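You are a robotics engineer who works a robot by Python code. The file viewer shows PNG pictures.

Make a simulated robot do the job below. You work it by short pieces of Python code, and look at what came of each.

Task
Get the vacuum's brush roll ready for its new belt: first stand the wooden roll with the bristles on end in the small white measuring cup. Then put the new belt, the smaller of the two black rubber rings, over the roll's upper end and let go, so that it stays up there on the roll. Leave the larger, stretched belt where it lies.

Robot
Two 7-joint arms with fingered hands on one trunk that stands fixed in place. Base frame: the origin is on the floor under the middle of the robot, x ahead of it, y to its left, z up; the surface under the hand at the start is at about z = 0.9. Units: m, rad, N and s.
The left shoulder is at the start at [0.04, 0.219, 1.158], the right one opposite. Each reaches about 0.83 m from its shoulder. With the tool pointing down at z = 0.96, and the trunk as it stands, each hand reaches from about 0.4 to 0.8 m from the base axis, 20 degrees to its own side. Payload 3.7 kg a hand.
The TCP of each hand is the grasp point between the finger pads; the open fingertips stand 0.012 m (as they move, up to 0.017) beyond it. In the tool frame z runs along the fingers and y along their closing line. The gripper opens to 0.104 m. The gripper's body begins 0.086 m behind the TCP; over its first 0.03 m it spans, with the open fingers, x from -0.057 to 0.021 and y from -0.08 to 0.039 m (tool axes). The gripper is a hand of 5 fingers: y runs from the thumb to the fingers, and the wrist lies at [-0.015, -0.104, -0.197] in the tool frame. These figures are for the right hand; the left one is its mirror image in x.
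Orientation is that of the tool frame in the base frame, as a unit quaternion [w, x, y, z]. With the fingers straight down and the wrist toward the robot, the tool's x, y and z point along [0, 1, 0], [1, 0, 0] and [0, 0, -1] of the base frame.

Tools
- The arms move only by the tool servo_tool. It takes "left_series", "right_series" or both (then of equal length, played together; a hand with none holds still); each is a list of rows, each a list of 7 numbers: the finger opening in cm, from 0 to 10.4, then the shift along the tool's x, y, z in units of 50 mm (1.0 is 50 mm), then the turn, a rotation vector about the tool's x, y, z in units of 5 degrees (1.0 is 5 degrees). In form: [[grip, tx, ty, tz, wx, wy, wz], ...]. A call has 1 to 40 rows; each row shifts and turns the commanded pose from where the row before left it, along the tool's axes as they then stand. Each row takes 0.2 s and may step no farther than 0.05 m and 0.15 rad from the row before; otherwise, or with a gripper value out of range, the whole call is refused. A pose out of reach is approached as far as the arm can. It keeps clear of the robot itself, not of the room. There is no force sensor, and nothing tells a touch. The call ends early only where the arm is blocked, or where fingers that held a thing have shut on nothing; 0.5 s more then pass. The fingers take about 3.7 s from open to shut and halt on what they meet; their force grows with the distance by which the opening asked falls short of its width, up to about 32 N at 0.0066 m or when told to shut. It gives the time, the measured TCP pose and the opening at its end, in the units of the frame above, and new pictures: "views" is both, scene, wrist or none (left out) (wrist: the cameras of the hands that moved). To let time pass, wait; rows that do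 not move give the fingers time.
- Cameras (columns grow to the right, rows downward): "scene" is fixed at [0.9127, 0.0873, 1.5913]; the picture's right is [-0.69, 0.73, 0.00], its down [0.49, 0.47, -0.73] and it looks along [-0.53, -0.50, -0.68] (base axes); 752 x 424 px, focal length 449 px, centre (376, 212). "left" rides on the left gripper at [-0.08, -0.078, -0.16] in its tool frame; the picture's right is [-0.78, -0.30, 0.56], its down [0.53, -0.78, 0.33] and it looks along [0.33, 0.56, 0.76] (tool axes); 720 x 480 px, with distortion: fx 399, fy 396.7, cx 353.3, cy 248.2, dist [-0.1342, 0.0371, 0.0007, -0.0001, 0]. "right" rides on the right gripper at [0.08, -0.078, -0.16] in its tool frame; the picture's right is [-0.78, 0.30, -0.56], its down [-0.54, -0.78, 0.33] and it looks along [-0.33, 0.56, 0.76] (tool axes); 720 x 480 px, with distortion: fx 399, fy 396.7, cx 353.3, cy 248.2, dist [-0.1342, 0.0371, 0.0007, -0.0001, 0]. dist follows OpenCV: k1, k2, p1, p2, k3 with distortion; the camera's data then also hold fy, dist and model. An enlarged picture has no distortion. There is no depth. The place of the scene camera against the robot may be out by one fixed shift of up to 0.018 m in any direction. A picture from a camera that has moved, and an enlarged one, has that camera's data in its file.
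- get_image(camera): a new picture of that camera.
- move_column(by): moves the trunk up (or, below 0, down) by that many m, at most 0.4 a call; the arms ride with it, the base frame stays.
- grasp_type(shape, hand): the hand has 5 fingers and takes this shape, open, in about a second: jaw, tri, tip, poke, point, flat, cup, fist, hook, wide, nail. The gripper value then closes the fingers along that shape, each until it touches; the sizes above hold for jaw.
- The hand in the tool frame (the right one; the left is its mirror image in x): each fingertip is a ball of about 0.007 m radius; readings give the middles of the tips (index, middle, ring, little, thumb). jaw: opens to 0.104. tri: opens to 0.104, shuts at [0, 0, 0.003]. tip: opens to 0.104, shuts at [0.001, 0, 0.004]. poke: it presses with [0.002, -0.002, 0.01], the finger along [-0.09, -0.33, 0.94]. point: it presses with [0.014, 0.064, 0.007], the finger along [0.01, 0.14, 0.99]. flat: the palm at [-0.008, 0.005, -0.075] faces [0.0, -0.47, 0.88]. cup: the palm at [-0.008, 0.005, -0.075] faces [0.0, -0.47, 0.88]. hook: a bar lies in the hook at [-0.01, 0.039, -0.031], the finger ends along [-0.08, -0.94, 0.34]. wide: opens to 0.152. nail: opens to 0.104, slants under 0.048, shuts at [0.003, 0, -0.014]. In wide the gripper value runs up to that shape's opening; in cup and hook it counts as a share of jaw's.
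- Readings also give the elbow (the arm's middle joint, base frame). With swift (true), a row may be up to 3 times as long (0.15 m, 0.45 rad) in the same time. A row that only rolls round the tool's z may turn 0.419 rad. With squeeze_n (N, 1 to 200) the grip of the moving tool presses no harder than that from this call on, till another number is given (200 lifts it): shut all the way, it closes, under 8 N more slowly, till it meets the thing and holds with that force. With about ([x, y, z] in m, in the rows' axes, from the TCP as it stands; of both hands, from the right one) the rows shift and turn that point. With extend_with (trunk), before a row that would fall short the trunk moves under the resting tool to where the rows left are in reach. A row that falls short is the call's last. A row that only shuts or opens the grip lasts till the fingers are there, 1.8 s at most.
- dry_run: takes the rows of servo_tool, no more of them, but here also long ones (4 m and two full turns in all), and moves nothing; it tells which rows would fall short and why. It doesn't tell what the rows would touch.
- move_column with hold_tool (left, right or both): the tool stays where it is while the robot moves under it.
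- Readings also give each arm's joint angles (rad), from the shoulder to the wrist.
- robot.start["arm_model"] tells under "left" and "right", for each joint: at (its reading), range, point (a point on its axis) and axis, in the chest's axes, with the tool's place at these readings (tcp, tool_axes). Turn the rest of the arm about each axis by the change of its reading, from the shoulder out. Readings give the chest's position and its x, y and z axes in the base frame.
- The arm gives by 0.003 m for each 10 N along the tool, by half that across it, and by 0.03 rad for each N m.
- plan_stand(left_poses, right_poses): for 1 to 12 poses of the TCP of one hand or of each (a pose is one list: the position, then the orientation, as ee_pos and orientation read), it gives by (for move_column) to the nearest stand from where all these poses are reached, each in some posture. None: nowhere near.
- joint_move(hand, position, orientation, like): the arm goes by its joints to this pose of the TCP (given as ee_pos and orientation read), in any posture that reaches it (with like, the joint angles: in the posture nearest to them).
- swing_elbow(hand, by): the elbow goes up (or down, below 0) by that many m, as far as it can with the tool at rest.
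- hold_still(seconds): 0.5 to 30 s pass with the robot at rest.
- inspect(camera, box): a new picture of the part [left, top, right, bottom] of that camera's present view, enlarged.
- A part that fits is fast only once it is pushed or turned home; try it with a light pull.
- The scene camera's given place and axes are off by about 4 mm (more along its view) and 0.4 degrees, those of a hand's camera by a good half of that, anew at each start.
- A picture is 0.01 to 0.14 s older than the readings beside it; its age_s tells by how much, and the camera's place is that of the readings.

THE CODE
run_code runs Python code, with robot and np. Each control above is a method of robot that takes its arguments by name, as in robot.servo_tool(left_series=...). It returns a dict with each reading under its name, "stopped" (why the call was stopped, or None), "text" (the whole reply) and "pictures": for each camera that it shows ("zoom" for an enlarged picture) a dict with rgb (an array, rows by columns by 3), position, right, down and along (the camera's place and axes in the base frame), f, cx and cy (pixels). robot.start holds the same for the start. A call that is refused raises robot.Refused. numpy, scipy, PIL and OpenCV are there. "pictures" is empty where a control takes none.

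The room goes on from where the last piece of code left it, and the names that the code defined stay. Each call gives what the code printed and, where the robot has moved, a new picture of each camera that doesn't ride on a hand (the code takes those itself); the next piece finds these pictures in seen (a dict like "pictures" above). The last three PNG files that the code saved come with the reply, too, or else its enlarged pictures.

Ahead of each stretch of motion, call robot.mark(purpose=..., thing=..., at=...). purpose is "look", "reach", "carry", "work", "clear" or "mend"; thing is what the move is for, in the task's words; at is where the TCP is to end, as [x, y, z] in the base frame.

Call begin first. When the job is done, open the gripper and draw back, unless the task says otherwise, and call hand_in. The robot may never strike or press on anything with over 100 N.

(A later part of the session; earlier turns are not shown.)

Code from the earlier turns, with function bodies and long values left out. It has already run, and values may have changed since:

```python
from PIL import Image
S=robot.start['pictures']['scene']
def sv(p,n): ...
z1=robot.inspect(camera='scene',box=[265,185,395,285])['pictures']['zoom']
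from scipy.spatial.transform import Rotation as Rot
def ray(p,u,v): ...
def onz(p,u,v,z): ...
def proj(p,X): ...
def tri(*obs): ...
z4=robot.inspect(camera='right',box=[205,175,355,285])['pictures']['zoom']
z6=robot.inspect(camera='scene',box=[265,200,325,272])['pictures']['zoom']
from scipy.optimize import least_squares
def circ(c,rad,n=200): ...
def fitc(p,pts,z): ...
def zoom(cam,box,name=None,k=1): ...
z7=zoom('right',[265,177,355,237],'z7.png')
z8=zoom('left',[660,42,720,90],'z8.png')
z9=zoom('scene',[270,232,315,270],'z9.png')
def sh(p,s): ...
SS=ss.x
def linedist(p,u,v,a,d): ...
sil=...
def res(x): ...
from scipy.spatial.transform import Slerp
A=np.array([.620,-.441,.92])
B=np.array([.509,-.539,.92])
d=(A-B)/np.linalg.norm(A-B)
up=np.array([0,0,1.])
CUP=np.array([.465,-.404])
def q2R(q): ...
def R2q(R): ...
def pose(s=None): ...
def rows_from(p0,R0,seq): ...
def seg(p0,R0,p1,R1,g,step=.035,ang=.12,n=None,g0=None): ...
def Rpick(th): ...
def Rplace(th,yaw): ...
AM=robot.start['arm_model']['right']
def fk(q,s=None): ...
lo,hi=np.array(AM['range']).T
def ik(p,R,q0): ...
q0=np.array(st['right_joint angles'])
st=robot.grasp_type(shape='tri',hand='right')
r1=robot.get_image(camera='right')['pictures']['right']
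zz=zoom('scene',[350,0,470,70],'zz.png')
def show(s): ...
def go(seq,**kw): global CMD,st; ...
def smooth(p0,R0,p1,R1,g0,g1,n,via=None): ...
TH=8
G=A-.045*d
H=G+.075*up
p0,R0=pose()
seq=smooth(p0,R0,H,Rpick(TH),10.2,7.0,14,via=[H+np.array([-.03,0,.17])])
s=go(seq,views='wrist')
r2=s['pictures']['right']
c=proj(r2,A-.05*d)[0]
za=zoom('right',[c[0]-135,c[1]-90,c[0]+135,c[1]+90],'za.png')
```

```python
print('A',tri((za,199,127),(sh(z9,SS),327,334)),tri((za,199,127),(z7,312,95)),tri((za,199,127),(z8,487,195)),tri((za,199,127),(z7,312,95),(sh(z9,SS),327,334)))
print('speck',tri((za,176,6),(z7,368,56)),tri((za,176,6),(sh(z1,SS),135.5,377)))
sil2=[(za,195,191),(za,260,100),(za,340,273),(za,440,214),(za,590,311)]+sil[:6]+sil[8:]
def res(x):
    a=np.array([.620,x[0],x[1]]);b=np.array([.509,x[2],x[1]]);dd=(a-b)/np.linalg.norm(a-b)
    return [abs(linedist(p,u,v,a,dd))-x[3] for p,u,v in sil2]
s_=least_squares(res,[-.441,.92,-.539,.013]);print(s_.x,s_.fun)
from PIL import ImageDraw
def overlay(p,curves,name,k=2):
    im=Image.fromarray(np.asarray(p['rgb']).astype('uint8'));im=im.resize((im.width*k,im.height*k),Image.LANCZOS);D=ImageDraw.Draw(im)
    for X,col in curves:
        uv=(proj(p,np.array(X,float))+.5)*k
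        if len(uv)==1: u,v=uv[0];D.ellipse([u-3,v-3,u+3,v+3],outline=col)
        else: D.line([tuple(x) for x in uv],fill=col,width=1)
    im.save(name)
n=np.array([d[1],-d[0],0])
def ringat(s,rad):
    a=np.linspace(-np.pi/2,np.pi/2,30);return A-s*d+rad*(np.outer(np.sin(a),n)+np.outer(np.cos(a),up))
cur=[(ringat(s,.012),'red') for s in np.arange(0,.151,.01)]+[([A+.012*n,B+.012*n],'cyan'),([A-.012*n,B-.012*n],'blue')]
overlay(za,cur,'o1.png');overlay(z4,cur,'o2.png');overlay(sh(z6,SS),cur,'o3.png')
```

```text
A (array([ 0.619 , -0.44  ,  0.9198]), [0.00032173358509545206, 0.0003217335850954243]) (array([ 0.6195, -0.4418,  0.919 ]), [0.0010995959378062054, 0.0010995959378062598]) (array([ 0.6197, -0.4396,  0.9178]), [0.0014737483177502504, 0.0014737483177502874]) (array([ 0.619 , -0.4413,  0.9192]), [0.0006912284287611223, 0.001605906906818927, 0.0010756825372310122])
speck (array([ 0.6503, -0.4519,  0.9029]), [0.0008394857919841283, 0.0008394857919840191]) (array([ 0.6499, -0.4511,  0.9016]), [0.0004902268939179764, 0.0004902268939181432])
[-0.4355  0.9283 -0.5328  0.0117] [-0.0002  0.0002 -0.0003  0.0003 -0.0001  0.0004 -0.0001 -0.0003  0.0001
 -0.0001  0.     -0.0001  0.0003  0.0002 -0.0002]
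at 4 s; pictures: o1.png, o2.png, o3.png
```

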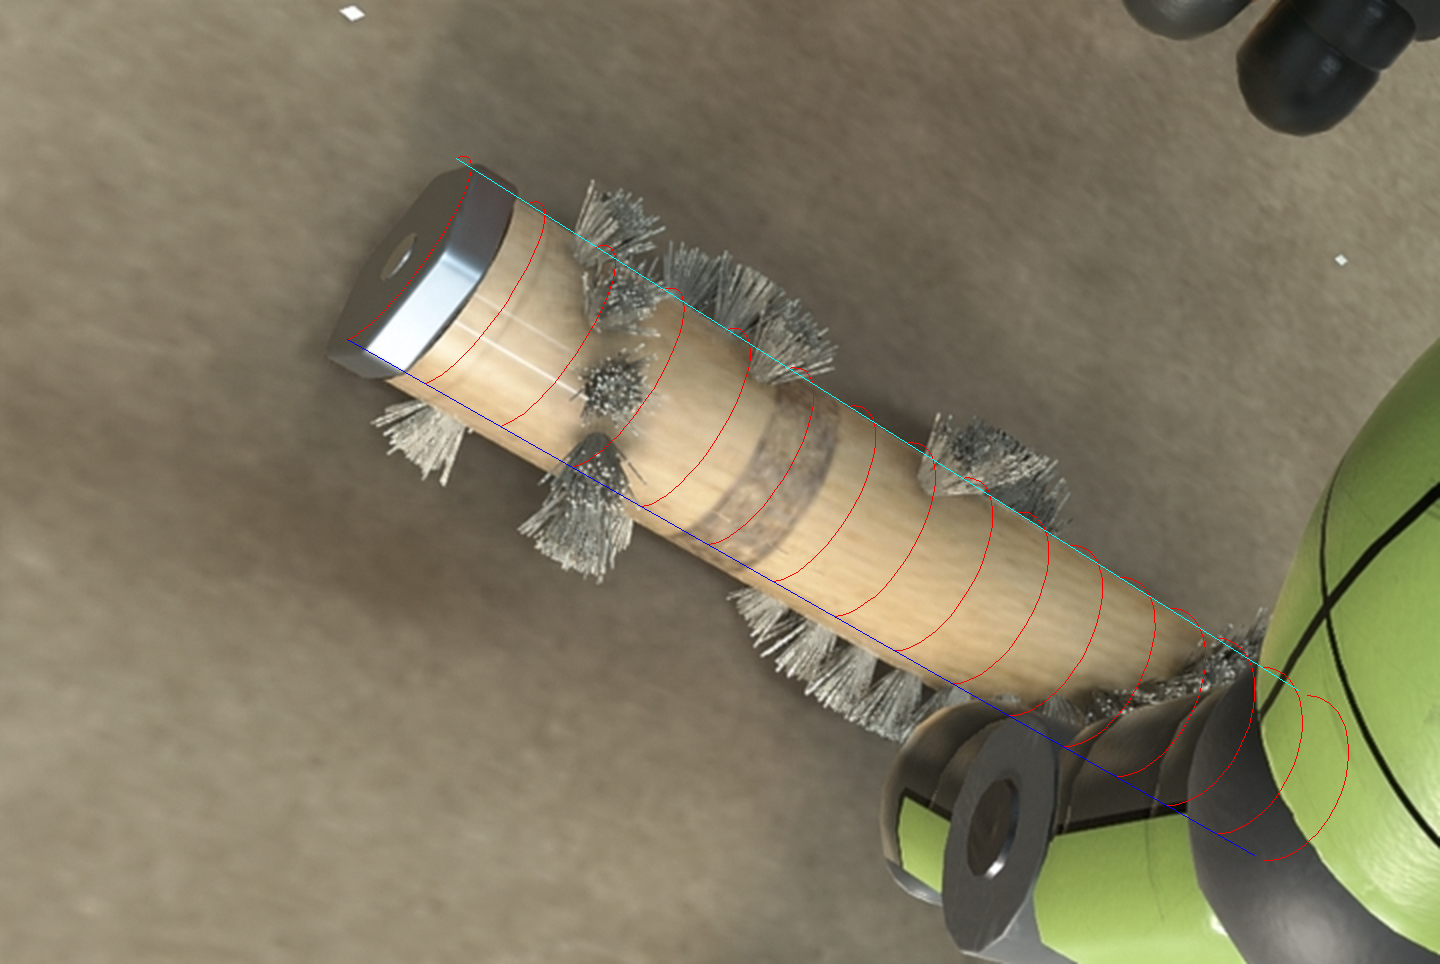

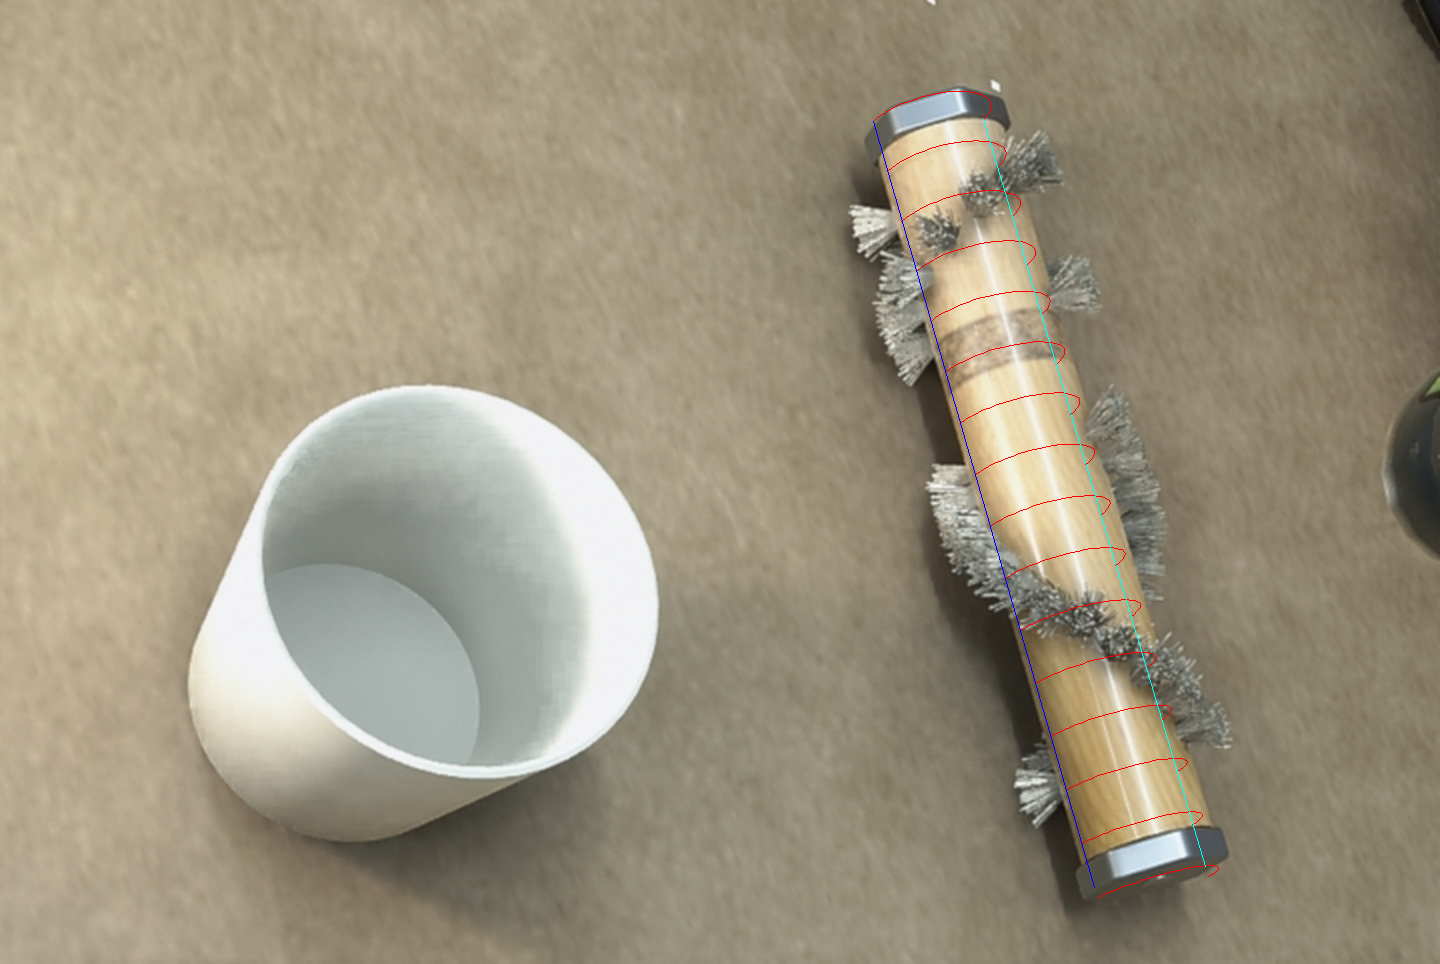

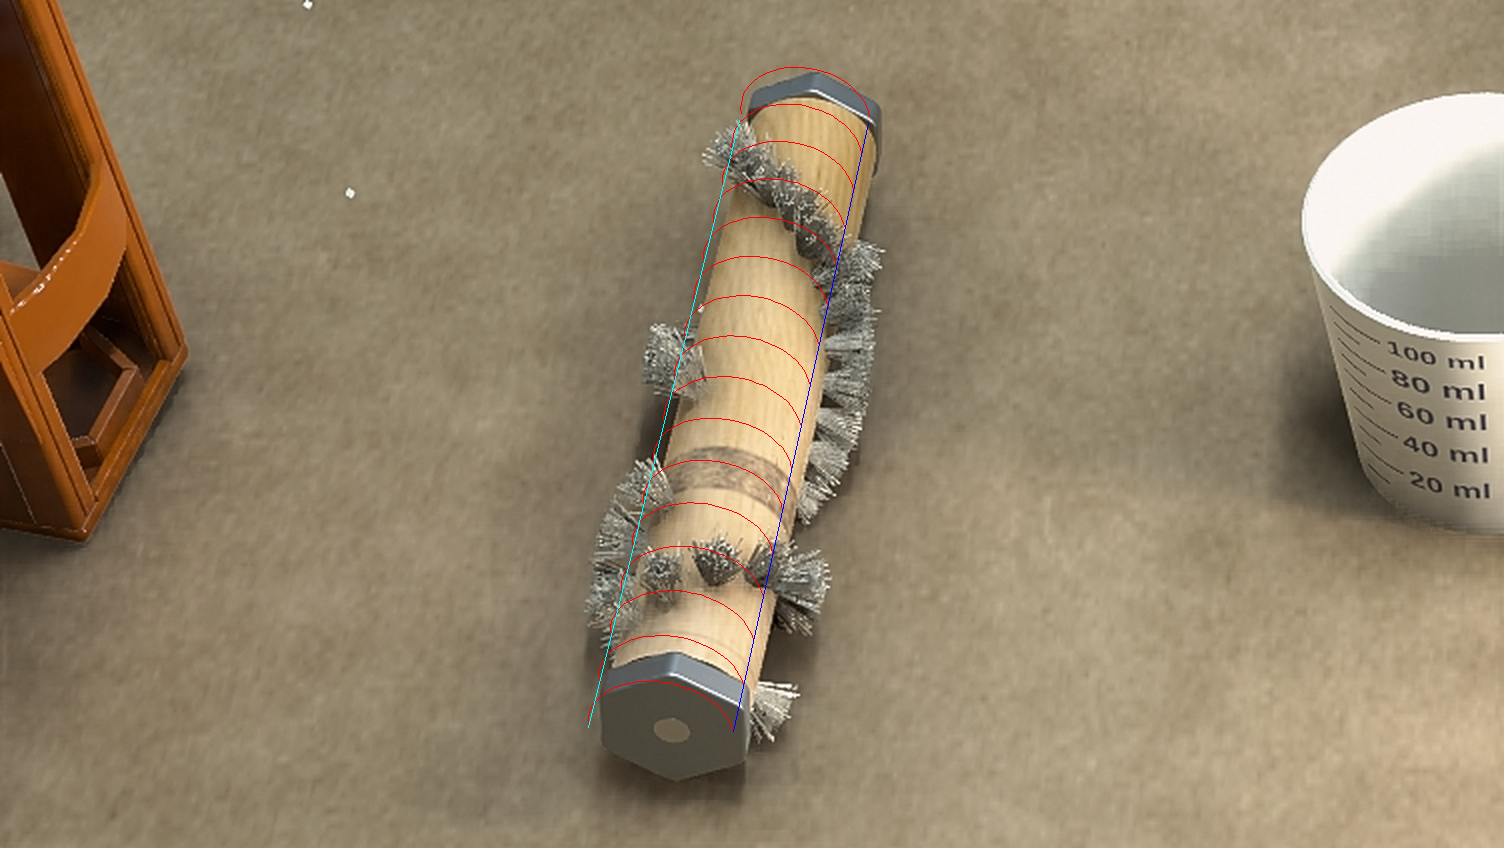

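```python
zb=zoom('scene',[235,150,345,230],'zb.png')
zc=zoom('right',[340,190,520,310],'zc.png')
p1=np.array([0.2955,-0.4235,1.2525]);R1=q2R([0,.707,.707,0])
X,e=tri((r1,450,281),(sh(zz,SS),272,160));print(R1.inv().apply(X-p1),e)
tips=[[0.0091,0.0582,0.0038],[-0.0094,0.0587,0.0042],[-0.0245,-0.0081,-0.0504],[-0.0375,-0.0081,-0.056],[0.0007,-0.0589,0.0021]]
overlay(sh(zz,SS),[([p1+R1.apply(t)],'red') for t in tips],'o1.png')
for uv,x in (((272,160),-.017),((207,103),-.042)):
    o,w=ray(sh(zz,SS),*uv);o=R1.inv().apply(o-p1);w=R1.inv().apply(w);print(o+w*(x-o[0])/w[0])
```

```text
[-0.0244  0.0249 -0.0382] [0.002089479818493444, 0.0020894798184933412]
[-0.017   0.0313 -0.0401]
[-0.042   0.0318 -0.05  ]
at 4 s; pictures: zb.png, zc.png, o1.png
```

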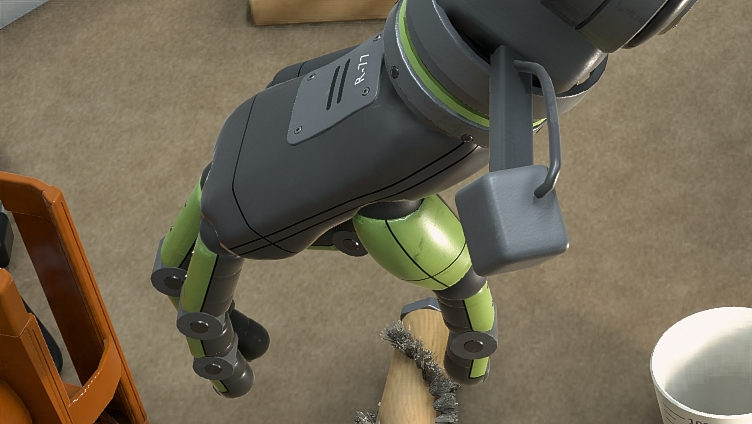

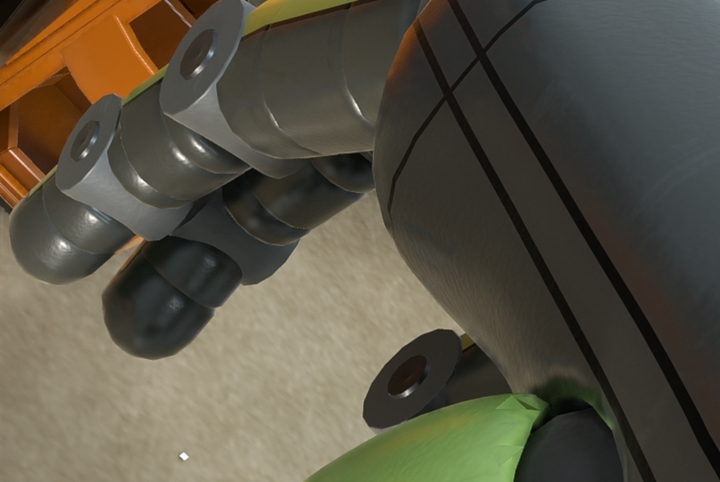

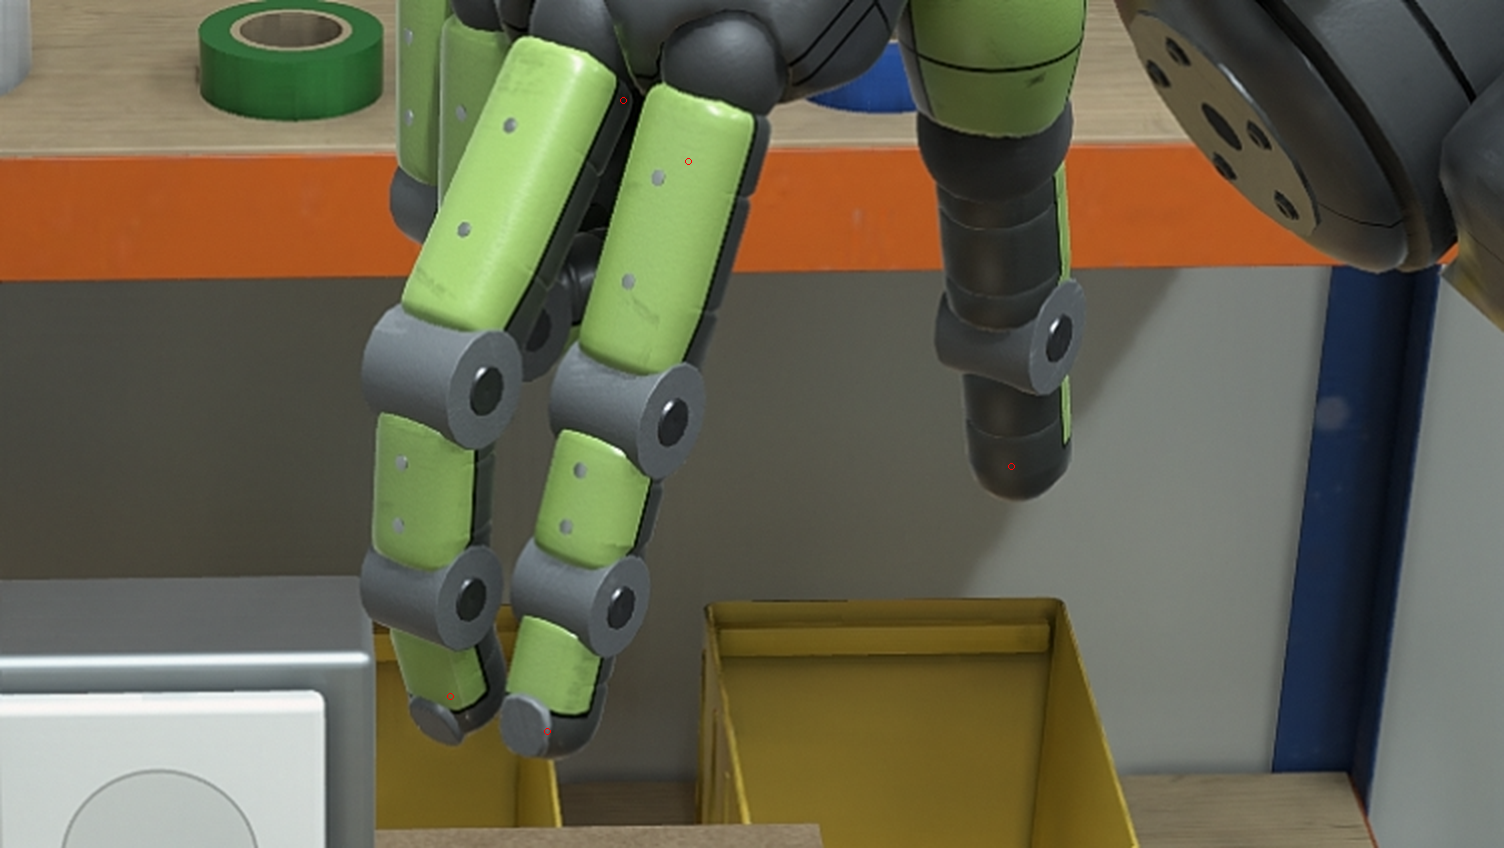

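```python
A=np.array([.619,-.4405,.9195]);B=np.array([.508,-.5385,.9195]);d=(A-B)/np.linalg.norm(A-B);L=np.linalg.norm(A-B)
G=A-.054*d+.003*up
robot.mark(purpose='reach',thing='wooden brush roll',at=G.tolist())
p0,R0=pose()
s=go(smooth(p0,R0,G,Rpick(TH),7.0,6.0,6,via=[G+.045*up]),views='wrist')
r3=s['pictures']['right'];zd=zoom('right',[170,200,470,400],'zd.png')
p,R=pose();print(R.inv().apply(A-p),R.inv().apply(B-p))
```

```text
t 6.5 stopped None 
pos [0.5765, -0.4728, 0.9264] [0.025, 0.932, 0.354, -0.066] w 0.06 
tips [[0.0091, 0.0373, 0.0049], [-0.0087, 0.0371, 0.0037], [-0.0251, -0.0072, -0.0548], [-0.0366, -0.0076, -0.0631], [-0.0001, -0.0379, 0.0032]] 
q [-1.03, 2.435, 0.438, 1.339, 1.438, -0.935, 1.461] elbow [0.2621, -0.4201, 1.272] chest [0.0034, -0.0024, 1.1583]
err mm [-2.0194  3.4396  3.9   ] deg [-0.0598  0.0786  0.1551]
[ 0.0537  0.0041 -0.0007] [-0.0929  0.0037  0.0202]
at 7 s; pictures: scene, zd.png
```

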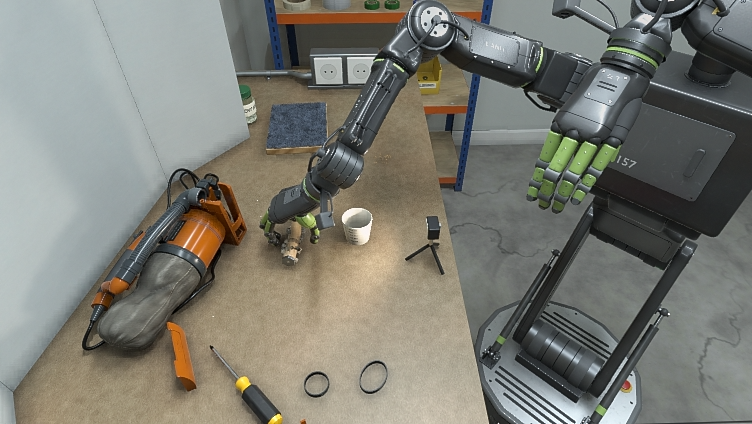

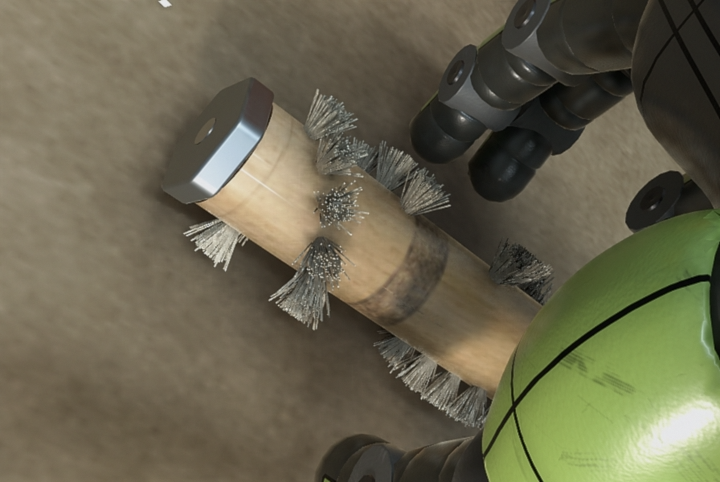

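```python
print(s['text'])
g=robot.get_image(camera='right');print(g.keys(),g['text'])
print(zd['position'],r3['position'],g['pictures']['right']['position'],p+R.apply([.08,-.078,-.16]))
print(onz(zd,205,131,.9195),onz(za,199,127,.9195))
print(fk(st['right_joint angles'])[0])
ze=zoom('scene',[250,200,340,270],'ze.png')
overlay(sh(ze,SS),[([p+R.apply(t)],'red') for t in st['right_fingertips']],'o1.png')
```

```text
t: 6.5
left_ee_pos: [0.4223, -0.0643, 1.2229]
left_orientation: [-0.001, 0.708, 0.707, 0.0]
left_gripper_width: 0.1036
left_shape: jaw
left_fingertips: [[-0.0049, 0.0579, 0.0029], [0.0108, 0.0593, 0.0045], [0.0273, 0.0597, -0.0001], [0.0438, 0.0575, -0.0192], [0.0002, -0.0596, 0.0024]]
left_joint angles: [2.21, 0.119, -1.415, 1.55, 1.559, -1.724, 1.431]
left_elbow: [0.293, 0.2368, 1.3493]
right_ee_pos: [0.5765, -0.4728, 0.9264]
right_orientation: [0.025, 0.932, 0.354, -0.066]
right_gripper_width: 0.06
right_shape: tri
right_fingertips: [[0.0091, 0.0373, 0.0049], [-0.0087, 0.0371, 0.0037], [-0.0251, -0.0072, -0.0548], [-0.0366, -0.0076, -0.0631], [-0.0001, -0.0379, 0.0032]]
right_joint angles: [-1.03, 2.435, 0.438, 1.339, 1.438, -0.935, 1.461]
right_elbow: [0.2621, -0.4201, 1.272]
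right joints allow a turn about the tool's z of: [0.349, -1.396]
trunk travel left (down, up): [-0.395, 0.077]
chest position: [0.0034, -0.0024, 1.1583]
chest axes: [[1.0, 0.0, -0.0024], [0.0, 1.0, 0.0018], [0.0024, -0.0018, 1.0]]
dict_keys(['stopped', 'text', 'taken', 'pictures']) taken
[ 0.6003 -0.3475  1.0742] [ 0.6003 -0.3475  1.0742] [ 0.6003 -0.3475  1.0742] [ 0.6008 -0.3469  1.0735]
[ 0.6191 -0.4396  0.9195] [ 0.6192 -0.4404  0.9195]
[ 0.5766 -0.4717  0.9285]
at 7 s; pictures: ze.png, o1.png
```

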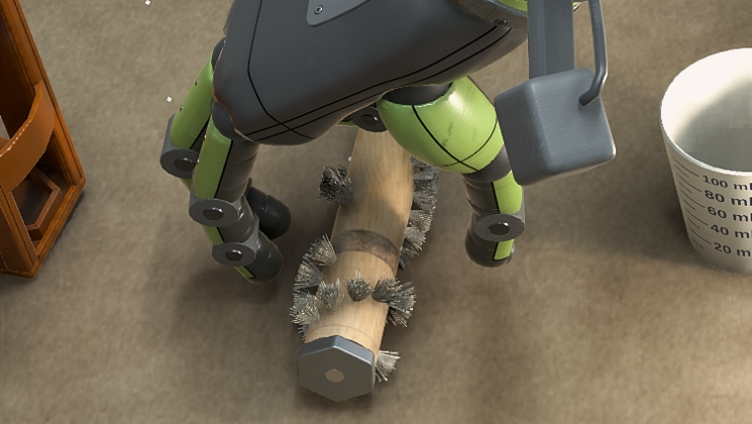

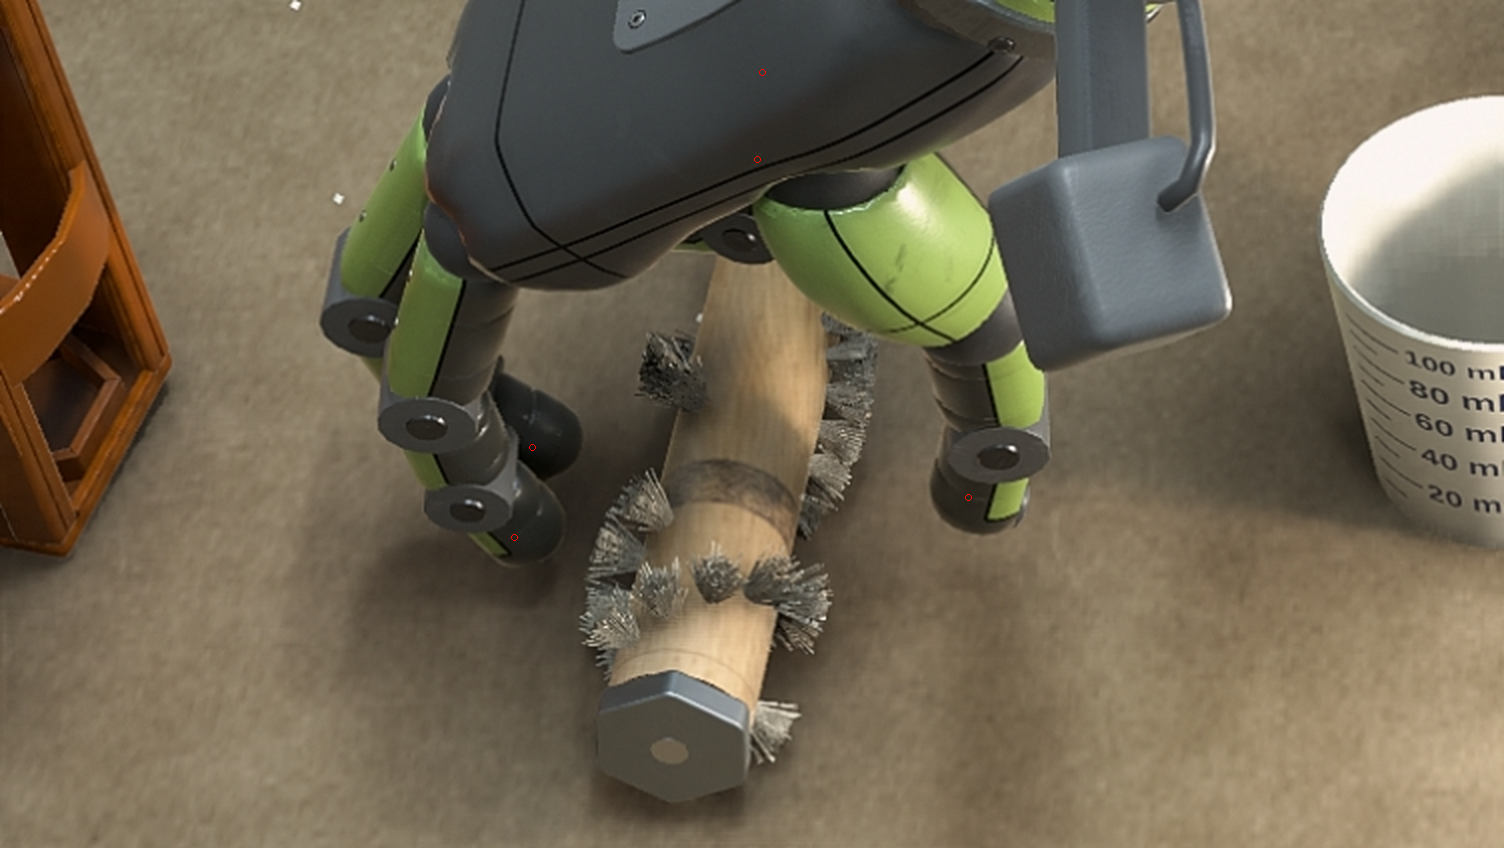

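```python
p0,R0=pose()
s=go(seg(p0,R0,G,Rpick(TH),4.8,n=2,g0=6.0),squeeze_n=15)
p,R=pose();e=R.inv().apply(G-p);print(e)
if abs(e[1])<.0025 and abs(e[2])<.003:
    s=robot.servo_tool(right_series=[[0,0,0,0,0,0,0]]*2,squeeze_n=15,views='wrist');st={**st,**s};show(st)
zd2=zoom('right',[170,200,470,400],'zd.png')
ze=zoom('scene',[250,200,340,270],'ze.png')
```

```text
t 7.4 stopped None 
pos [0.5782, -0.4797, 0.9217] [0.024, 0.934, 0.349, -0.066] w 0.0448 
tips [[0.009, 0.0314, 0.0041], [-0.0089, 0.03, 0.004], [-0.0248, -0.0074, -0.0562], [-0.0368, -0.0081, -0.0618], [0.0018, -0.0274, 0.0032]] 
q [-1.051, 2.436, 0.442, 1.311, 1.449, -0.93, 1.45] elbow [0.2655, -0.4181, 1.2655] chest [0.0035, -0.0025, 1.1583]
err mm [-0.3194 -3.4604 -0.8   ] deg [ 0.0154  0.09   -0.4681]
[ 0.0024 -0.0024 -0.0011]
t 9.5 stopped None 
pos [0.5782, -0.4798, 0.9218] [0.024, 0.934, 0.349, -0.066] w 0.0179 
tips [[0.0084, 0.0152, 0.0041], [-0.0093, 0.0153, 0.004], [-0.0251, -0.0074, -0.0611], [-0.0359, -0.0074, -0.0673], [-0.0002, -0.0183, 0.0024]] 
q [-1.051, 2.436, 0.442, 1.311, 1.447, -0.93, 1.452] elbow [0.2607, -0.4175, 1.2645] chest [0.0035, -0.0025, 1.1583]
at 9 s; pictures: scene, zd.png, ze.png
```

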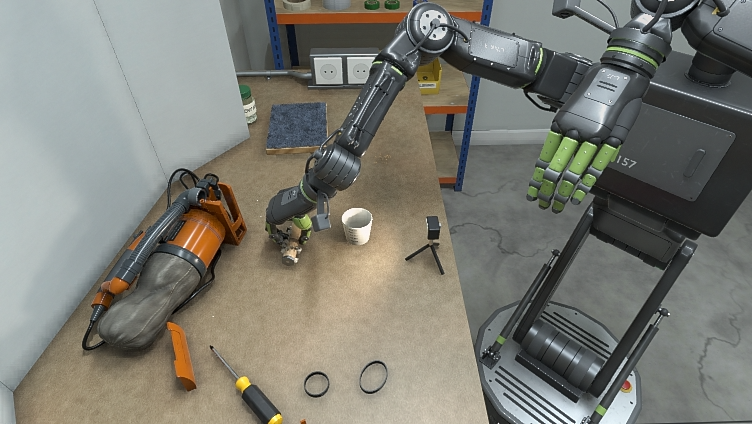

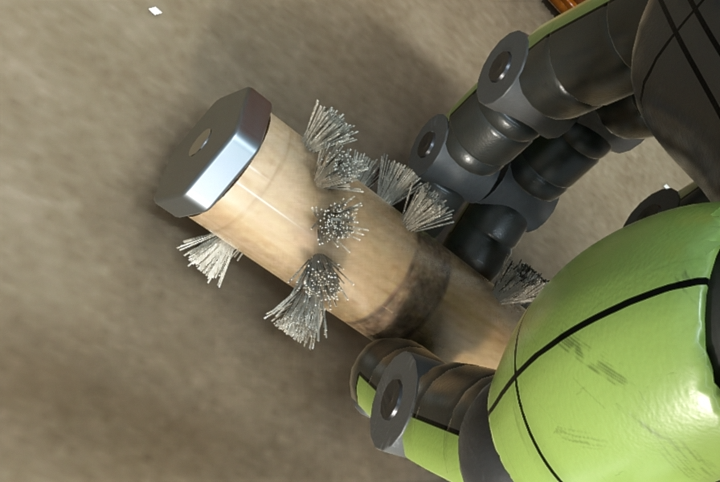

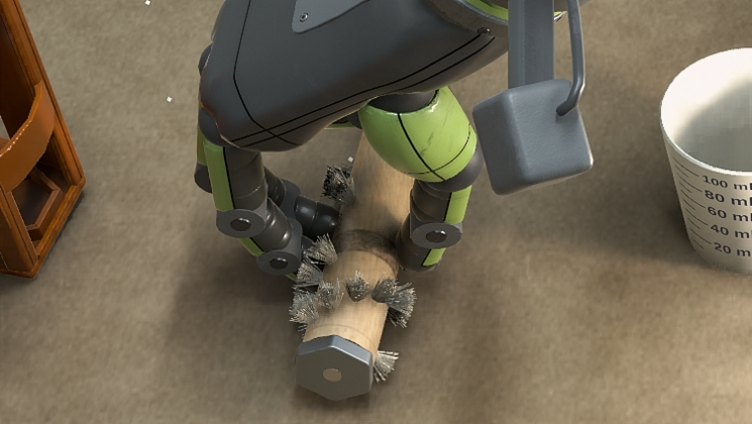

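```python
p0,R0=pose();q0=np.array(st['right_joint angles'])
Al=R0.inv().apply(A-p0);Bl=R0.inv().apply(B-p0);print(Al,Bl,R0.inv().apply(onz(zd2,200,141,.9195)-p0))
def carry(yaw,n=20):
    P=np.r_[CUP,1.078];R1=Rplace(TH,yaw)
    sl=Slerp([0,1],Rot.concatenate([R0,R1]));o=[]
    v0=p0+.17*up;v1=P+np.array([.02,-.01,.045])
    for t in np.arange(1,n+1)/n:
        u=.4*t+.6*(3*t*t-2*t**3);w=np.clip((t-.12)/.88,0,1);w=min(1,.6*w+.4*(3*w*w-2*w**3))
        o.append((0,(1-u)**3*p0+3*u*(1-u)**2*v0+3*u*u*(1-u)*v1+u**3*P,sl(w)))
    return o
for yaw in (5,20,35,50):
    seq=carry(yaw);q=q0.copy();print('yaw',yaw)
    for i,(g,p,R) in enumerate(seq):
        q,e=ik(p,R,q)
        if i%4==3: print(q,round(e,4),fk(q)[2][3],'B',p+R.apply(Bl))
    print(robot.dry_run(right_series=rows_from(p0,R0,seq))['text'][:200])
```

```text
[ 0.0563 -0.0029 -0.0056] [-0.0903 -0.0017  0.0151] [ 0.0576 -0.0017 -0.0058]
yaw 5
[-0.8666  2.3635  0.4351  1.4188  1.435  -0.976   1.4792] 0.0 [ 0.2313 -0.4357  1.2948] B [ 0.5016 -0.5324  0.9749]
[-0.5427  2.1502  0.3938  1.7497  1.1928 -1.0096  1.8563] 0.0 [ 0.1518 -0.4803  1.3034] B [ 0.4799 -0.5036  1.0156]
[-0.297   1.806   0.3686  2.1301  0.7764 -1.1893  2.2978] 0.0 [ 0.0843 -0.5258  1.2308] B [ 0.4584 -0.4593  1.0222]
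[-0.3087  1.5133  0.312   2.3932  0.2708 -1.3457  2.6974] 0.0 [ 0.0571 -0.5361  1.1416] B [ 0.455  -0.421   1.0042]
[-0.1068  1.3286 -0.0876  2.4434 -0.1847 -1.4317  2.982 ] 0.0 [ 0.054  -0.5266  1.0795] B [ 0.4672 -0.4021  0.9865]
every row is in reach
right fingertips at the last pose, as now bent (base frame): [[0.471, -0.418, 1.085], [0.469, -0.418, 1.068], [0.401, -0.402, 1.061], [0.393, -0.403, 1.051], [0.466, -0.385, 1.07
yaw 20
[-0.8674  2.3559  0.4414  1.4115  1.4498 -0.97    1.4479] 0.0 [ 0.2302 -0.4374  1.2937] B [ 0.5023 -0.5332  0.9748]
[-0.5353  2.1106  0.4091  1.7172  1.2637 -0.9656  1.7156] 0.0 [ 0.1453 -0.487   1.2954] B [ 0.4823 -0.5067  1.0152]
[-0.2378  1.6559  0.4068  2.0752  0.8905 -1.0992  1.9981] 0.0 [ 0.0688 -0.5344  1.1885] B [ 0.461  -0.463   1.0219]
[-0.2722  1.157   0.5133  2.3308  0.481  -1.1141  2.1396] 0.0 [ 0.0274 -0.5135  1.0401] B [ 0.4561 -0.4231  1.0042]
[-0.2899  0.8133  0.4423  2.3886  0.1387 -0.9231  2.2492] 0.0 [-0.0009 -0.4555  0.951 ] B [ 0.4667 -0.4016  0.9865]
every row is in reach
right fingertips at the last pose, as now bent (base frame): [[0.475, -0.415, 1.085], [0.472, -0.416, 1.068], [0.402, -0.418, 1.061], [0.395, -0.421, 1.051], [0.461, -0.385, 1.07
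yaw 35
[-0.8691  2.3492  0.4481  1.4031  1.4655 -0.9655  1.4153] 0.0 [ 0.2294 -0.4388  1.2925] B [ 0.503  -0.5341  0.9747]
[-0.5399  2.0794  0.4327  1.6749  1.3524 -0.9343  1.5623] 0.0 [ 0.1416 -0.492   1.2882] B [ 0.4847 -0.5097  1.015 ]
[-0.2406  1.5759  0.475   1.9915  1.0745 -1.0233  1.7061] 0.0 [ 0.0625 -0.5362  1.1651] B [ 0.4636 -0.4667  1.0219]
[-0.2876  1.0747  0.6448  2.21    0.849  -0.9436  1.7343] 0.0 [ 0.0179 -0.5038  1.0198] B [ 0.4574 -0.4252  1.0042]
[-0.3205  0.7718  0.6205  2.249   0.7403 -0.6845  1.7203] 0.0 [-0.0113 -0.4487  0.9459] B [ 0.466  -0.4012  0.9865]
every row is in reach
right fingertips at the last pose, as now bent (base frame): [[0.477, -0.413, 1.085], [0.476, -0.414, 1.068], [0.409, -0.434, 1.061], [0.402, -0.439, 1.051], [0.457, -0.387, 1.07
yaw 50
[-0.8718  2.3434  0.4553  1.3937  1.4821 -0.9624  1.3817] 0.0 [ 0.2288 -0.44    1.2913] B [ 0.5038 -0.5349  0.9747]
[-0.5584  2.0566  0.4668  1.6237  1.4536 -0.919   1.4002] 0.0 [ 0.1407 -0.4953  1.2816] B [ 0.4871 -0.5127  1.0151]
[-0.2826  1.5695  0.5331  1.8833  1.313  -0.9549  1.4239] 0.0 [ 0.0619 -0.5363  1.1635] B [ 0.4665 -0.4703  1.022 ]
[-0.3041  1.1074  0.6942  2.0462  1.277  -0.8513  1.3359] 0.0 [ 0.0181 -0.5086  1.0301] B [ 0.4587 -0.4273  1.0043]
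[-0.3131  0.8438  0.6729  2.0505  1.4289 -0.646   1.1188] 0.0 [-0.0048 -0.4644  0.9625] B [ 0.4652 -0.4011  0.9865]
every row is in reach
right fingertips at the last pose, as now bent (base frame): [[0.48, -0.409, 1.085], [0.478, -0.411, 1.068], [0.419, -0.448, 1.061], [0.414, -0.453, 1.051], [0.453, -0.389, 1.077
at 9 s; pictures: scene
```

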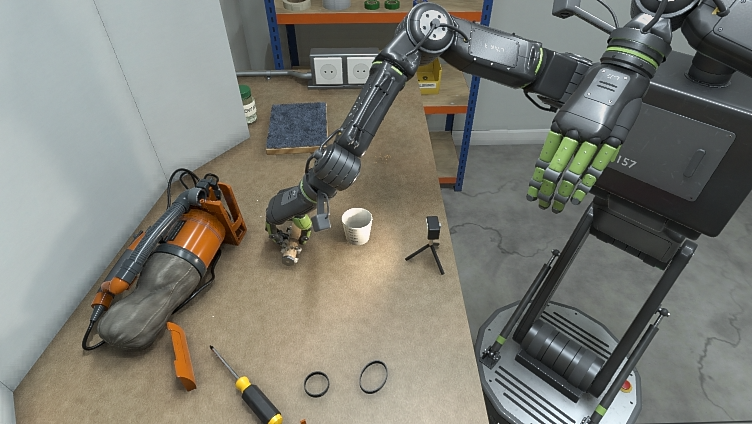

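```python
YAW=28
robot.mark(purpose='carry',thing='wooden brush roll',at=[float(CUP[0]),float(CUP[1]),0.994])
seq=carry(YAW,22)
s=go(seq,views='wrist');r4=s['pictures']['right'];sv(r4,'r4.png')
p,R=pose()
c=proj(sh(S,SS),np.r_[CUP,1.02])[0];print(c)
zf=zoom('scene',[c[0]-60,c[1]-65,c[0]+60,c[1]+65],'zf.png')
zd3=zoom('right',[170,200,470,400],'zd.png')
```

```text
t 14.3 stopped None 
pos [0.4658, -0.403, 1.0776] [-0.162, 0.733, 0.183, 0.635] w 0.0173 
tips [[0.009, 0.0152, 0.0044], [-0.0091, 0.0139, 0.0032], [-0.0241, -0.004, -0.0661], [-0.0367, -0.0069, -0.0704], [-0.0018, -0.019, 0.003]] 
q [-0.239, 0.707, 0.546, 2.323, 0.483, -0.822, 1.876] elbow [0.0006, -0.4321, 0.9281] chest [0.0016, -0.0009, 1.1575]
err mm [ 0.8  1.  -0.4] deg [0.1993 0.2446 0.2885]
[355.6568 193.6288]
at 14 s; pictures: scene, r4.png, zf.png, zd.png
```

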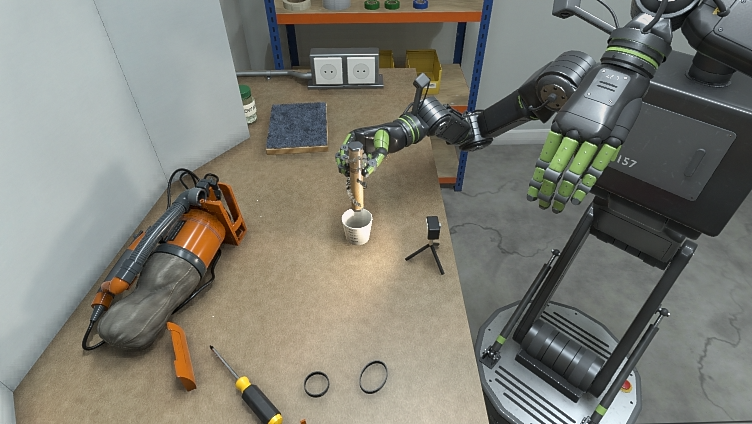

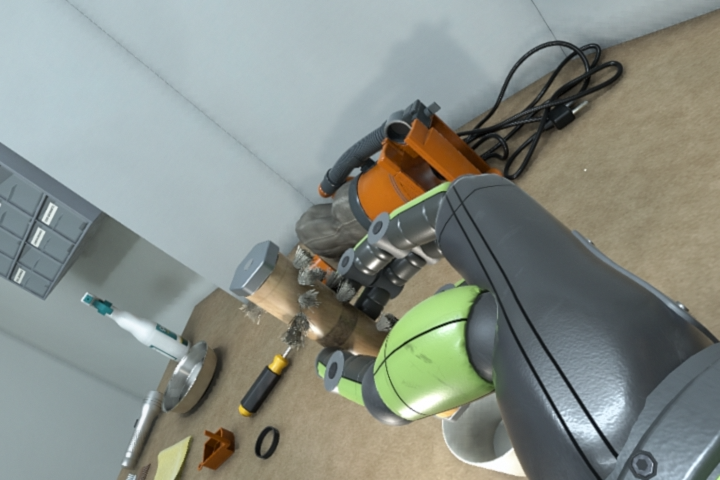

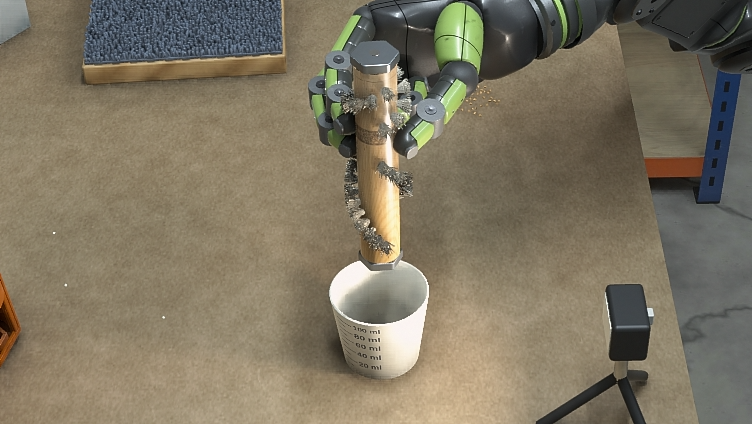

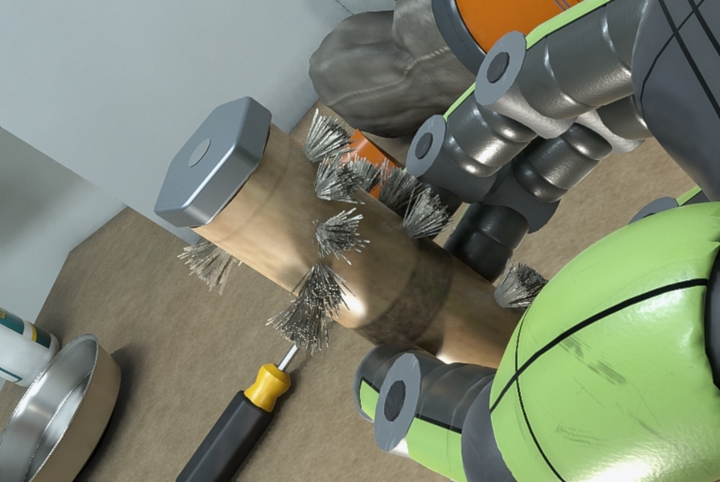

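```python
zg=zoom('scene',[315,138,400,216]);zh=zoom('right',[410,380,545,470])
def rollcur(a,b,rad=.0117):
    dd=(a-b)/np.linalg.norm(a-b);u=np.cross(dd,[1,0,0]);u/=np.linalg.norm(u);v=np.cross(dd,u);t=np.linspace(0,2*np.pi,60)
    rg=lambda s,r_:a-s*dd+r_*(np.outer(np.cos(t),u)+np.outer(np.sin(t),v))
    Ln=np.linalg.norm(a-b)
    return [(rg(s,rad),'red') for s in (.005,.046,.054,.1,Ln-.005)]+[(rg(0,.0145),'cyan'),(rg(Ln,.0145),'cyan'),([a],'cyan'),([a,b],'yellow')]
a=p+R.apply([0.0576,-0.0017,-0.0058]);b=p+R.apply(Bl+[.001,0,0])
cur=rollcur(a,b)+[(circ(np.r_[CUP,.957],.0308),'lime'),(circ(np.r_[CUP,.902],.022),'lime')]
overlay(sh(zg,SS),cur,'o1.png');overlay(zd3,cur,'o2.png');overlay(zh,cur,'o3.png')
```

```text
at 14 s; pictures: o1.png, o2.png, o3.png
```

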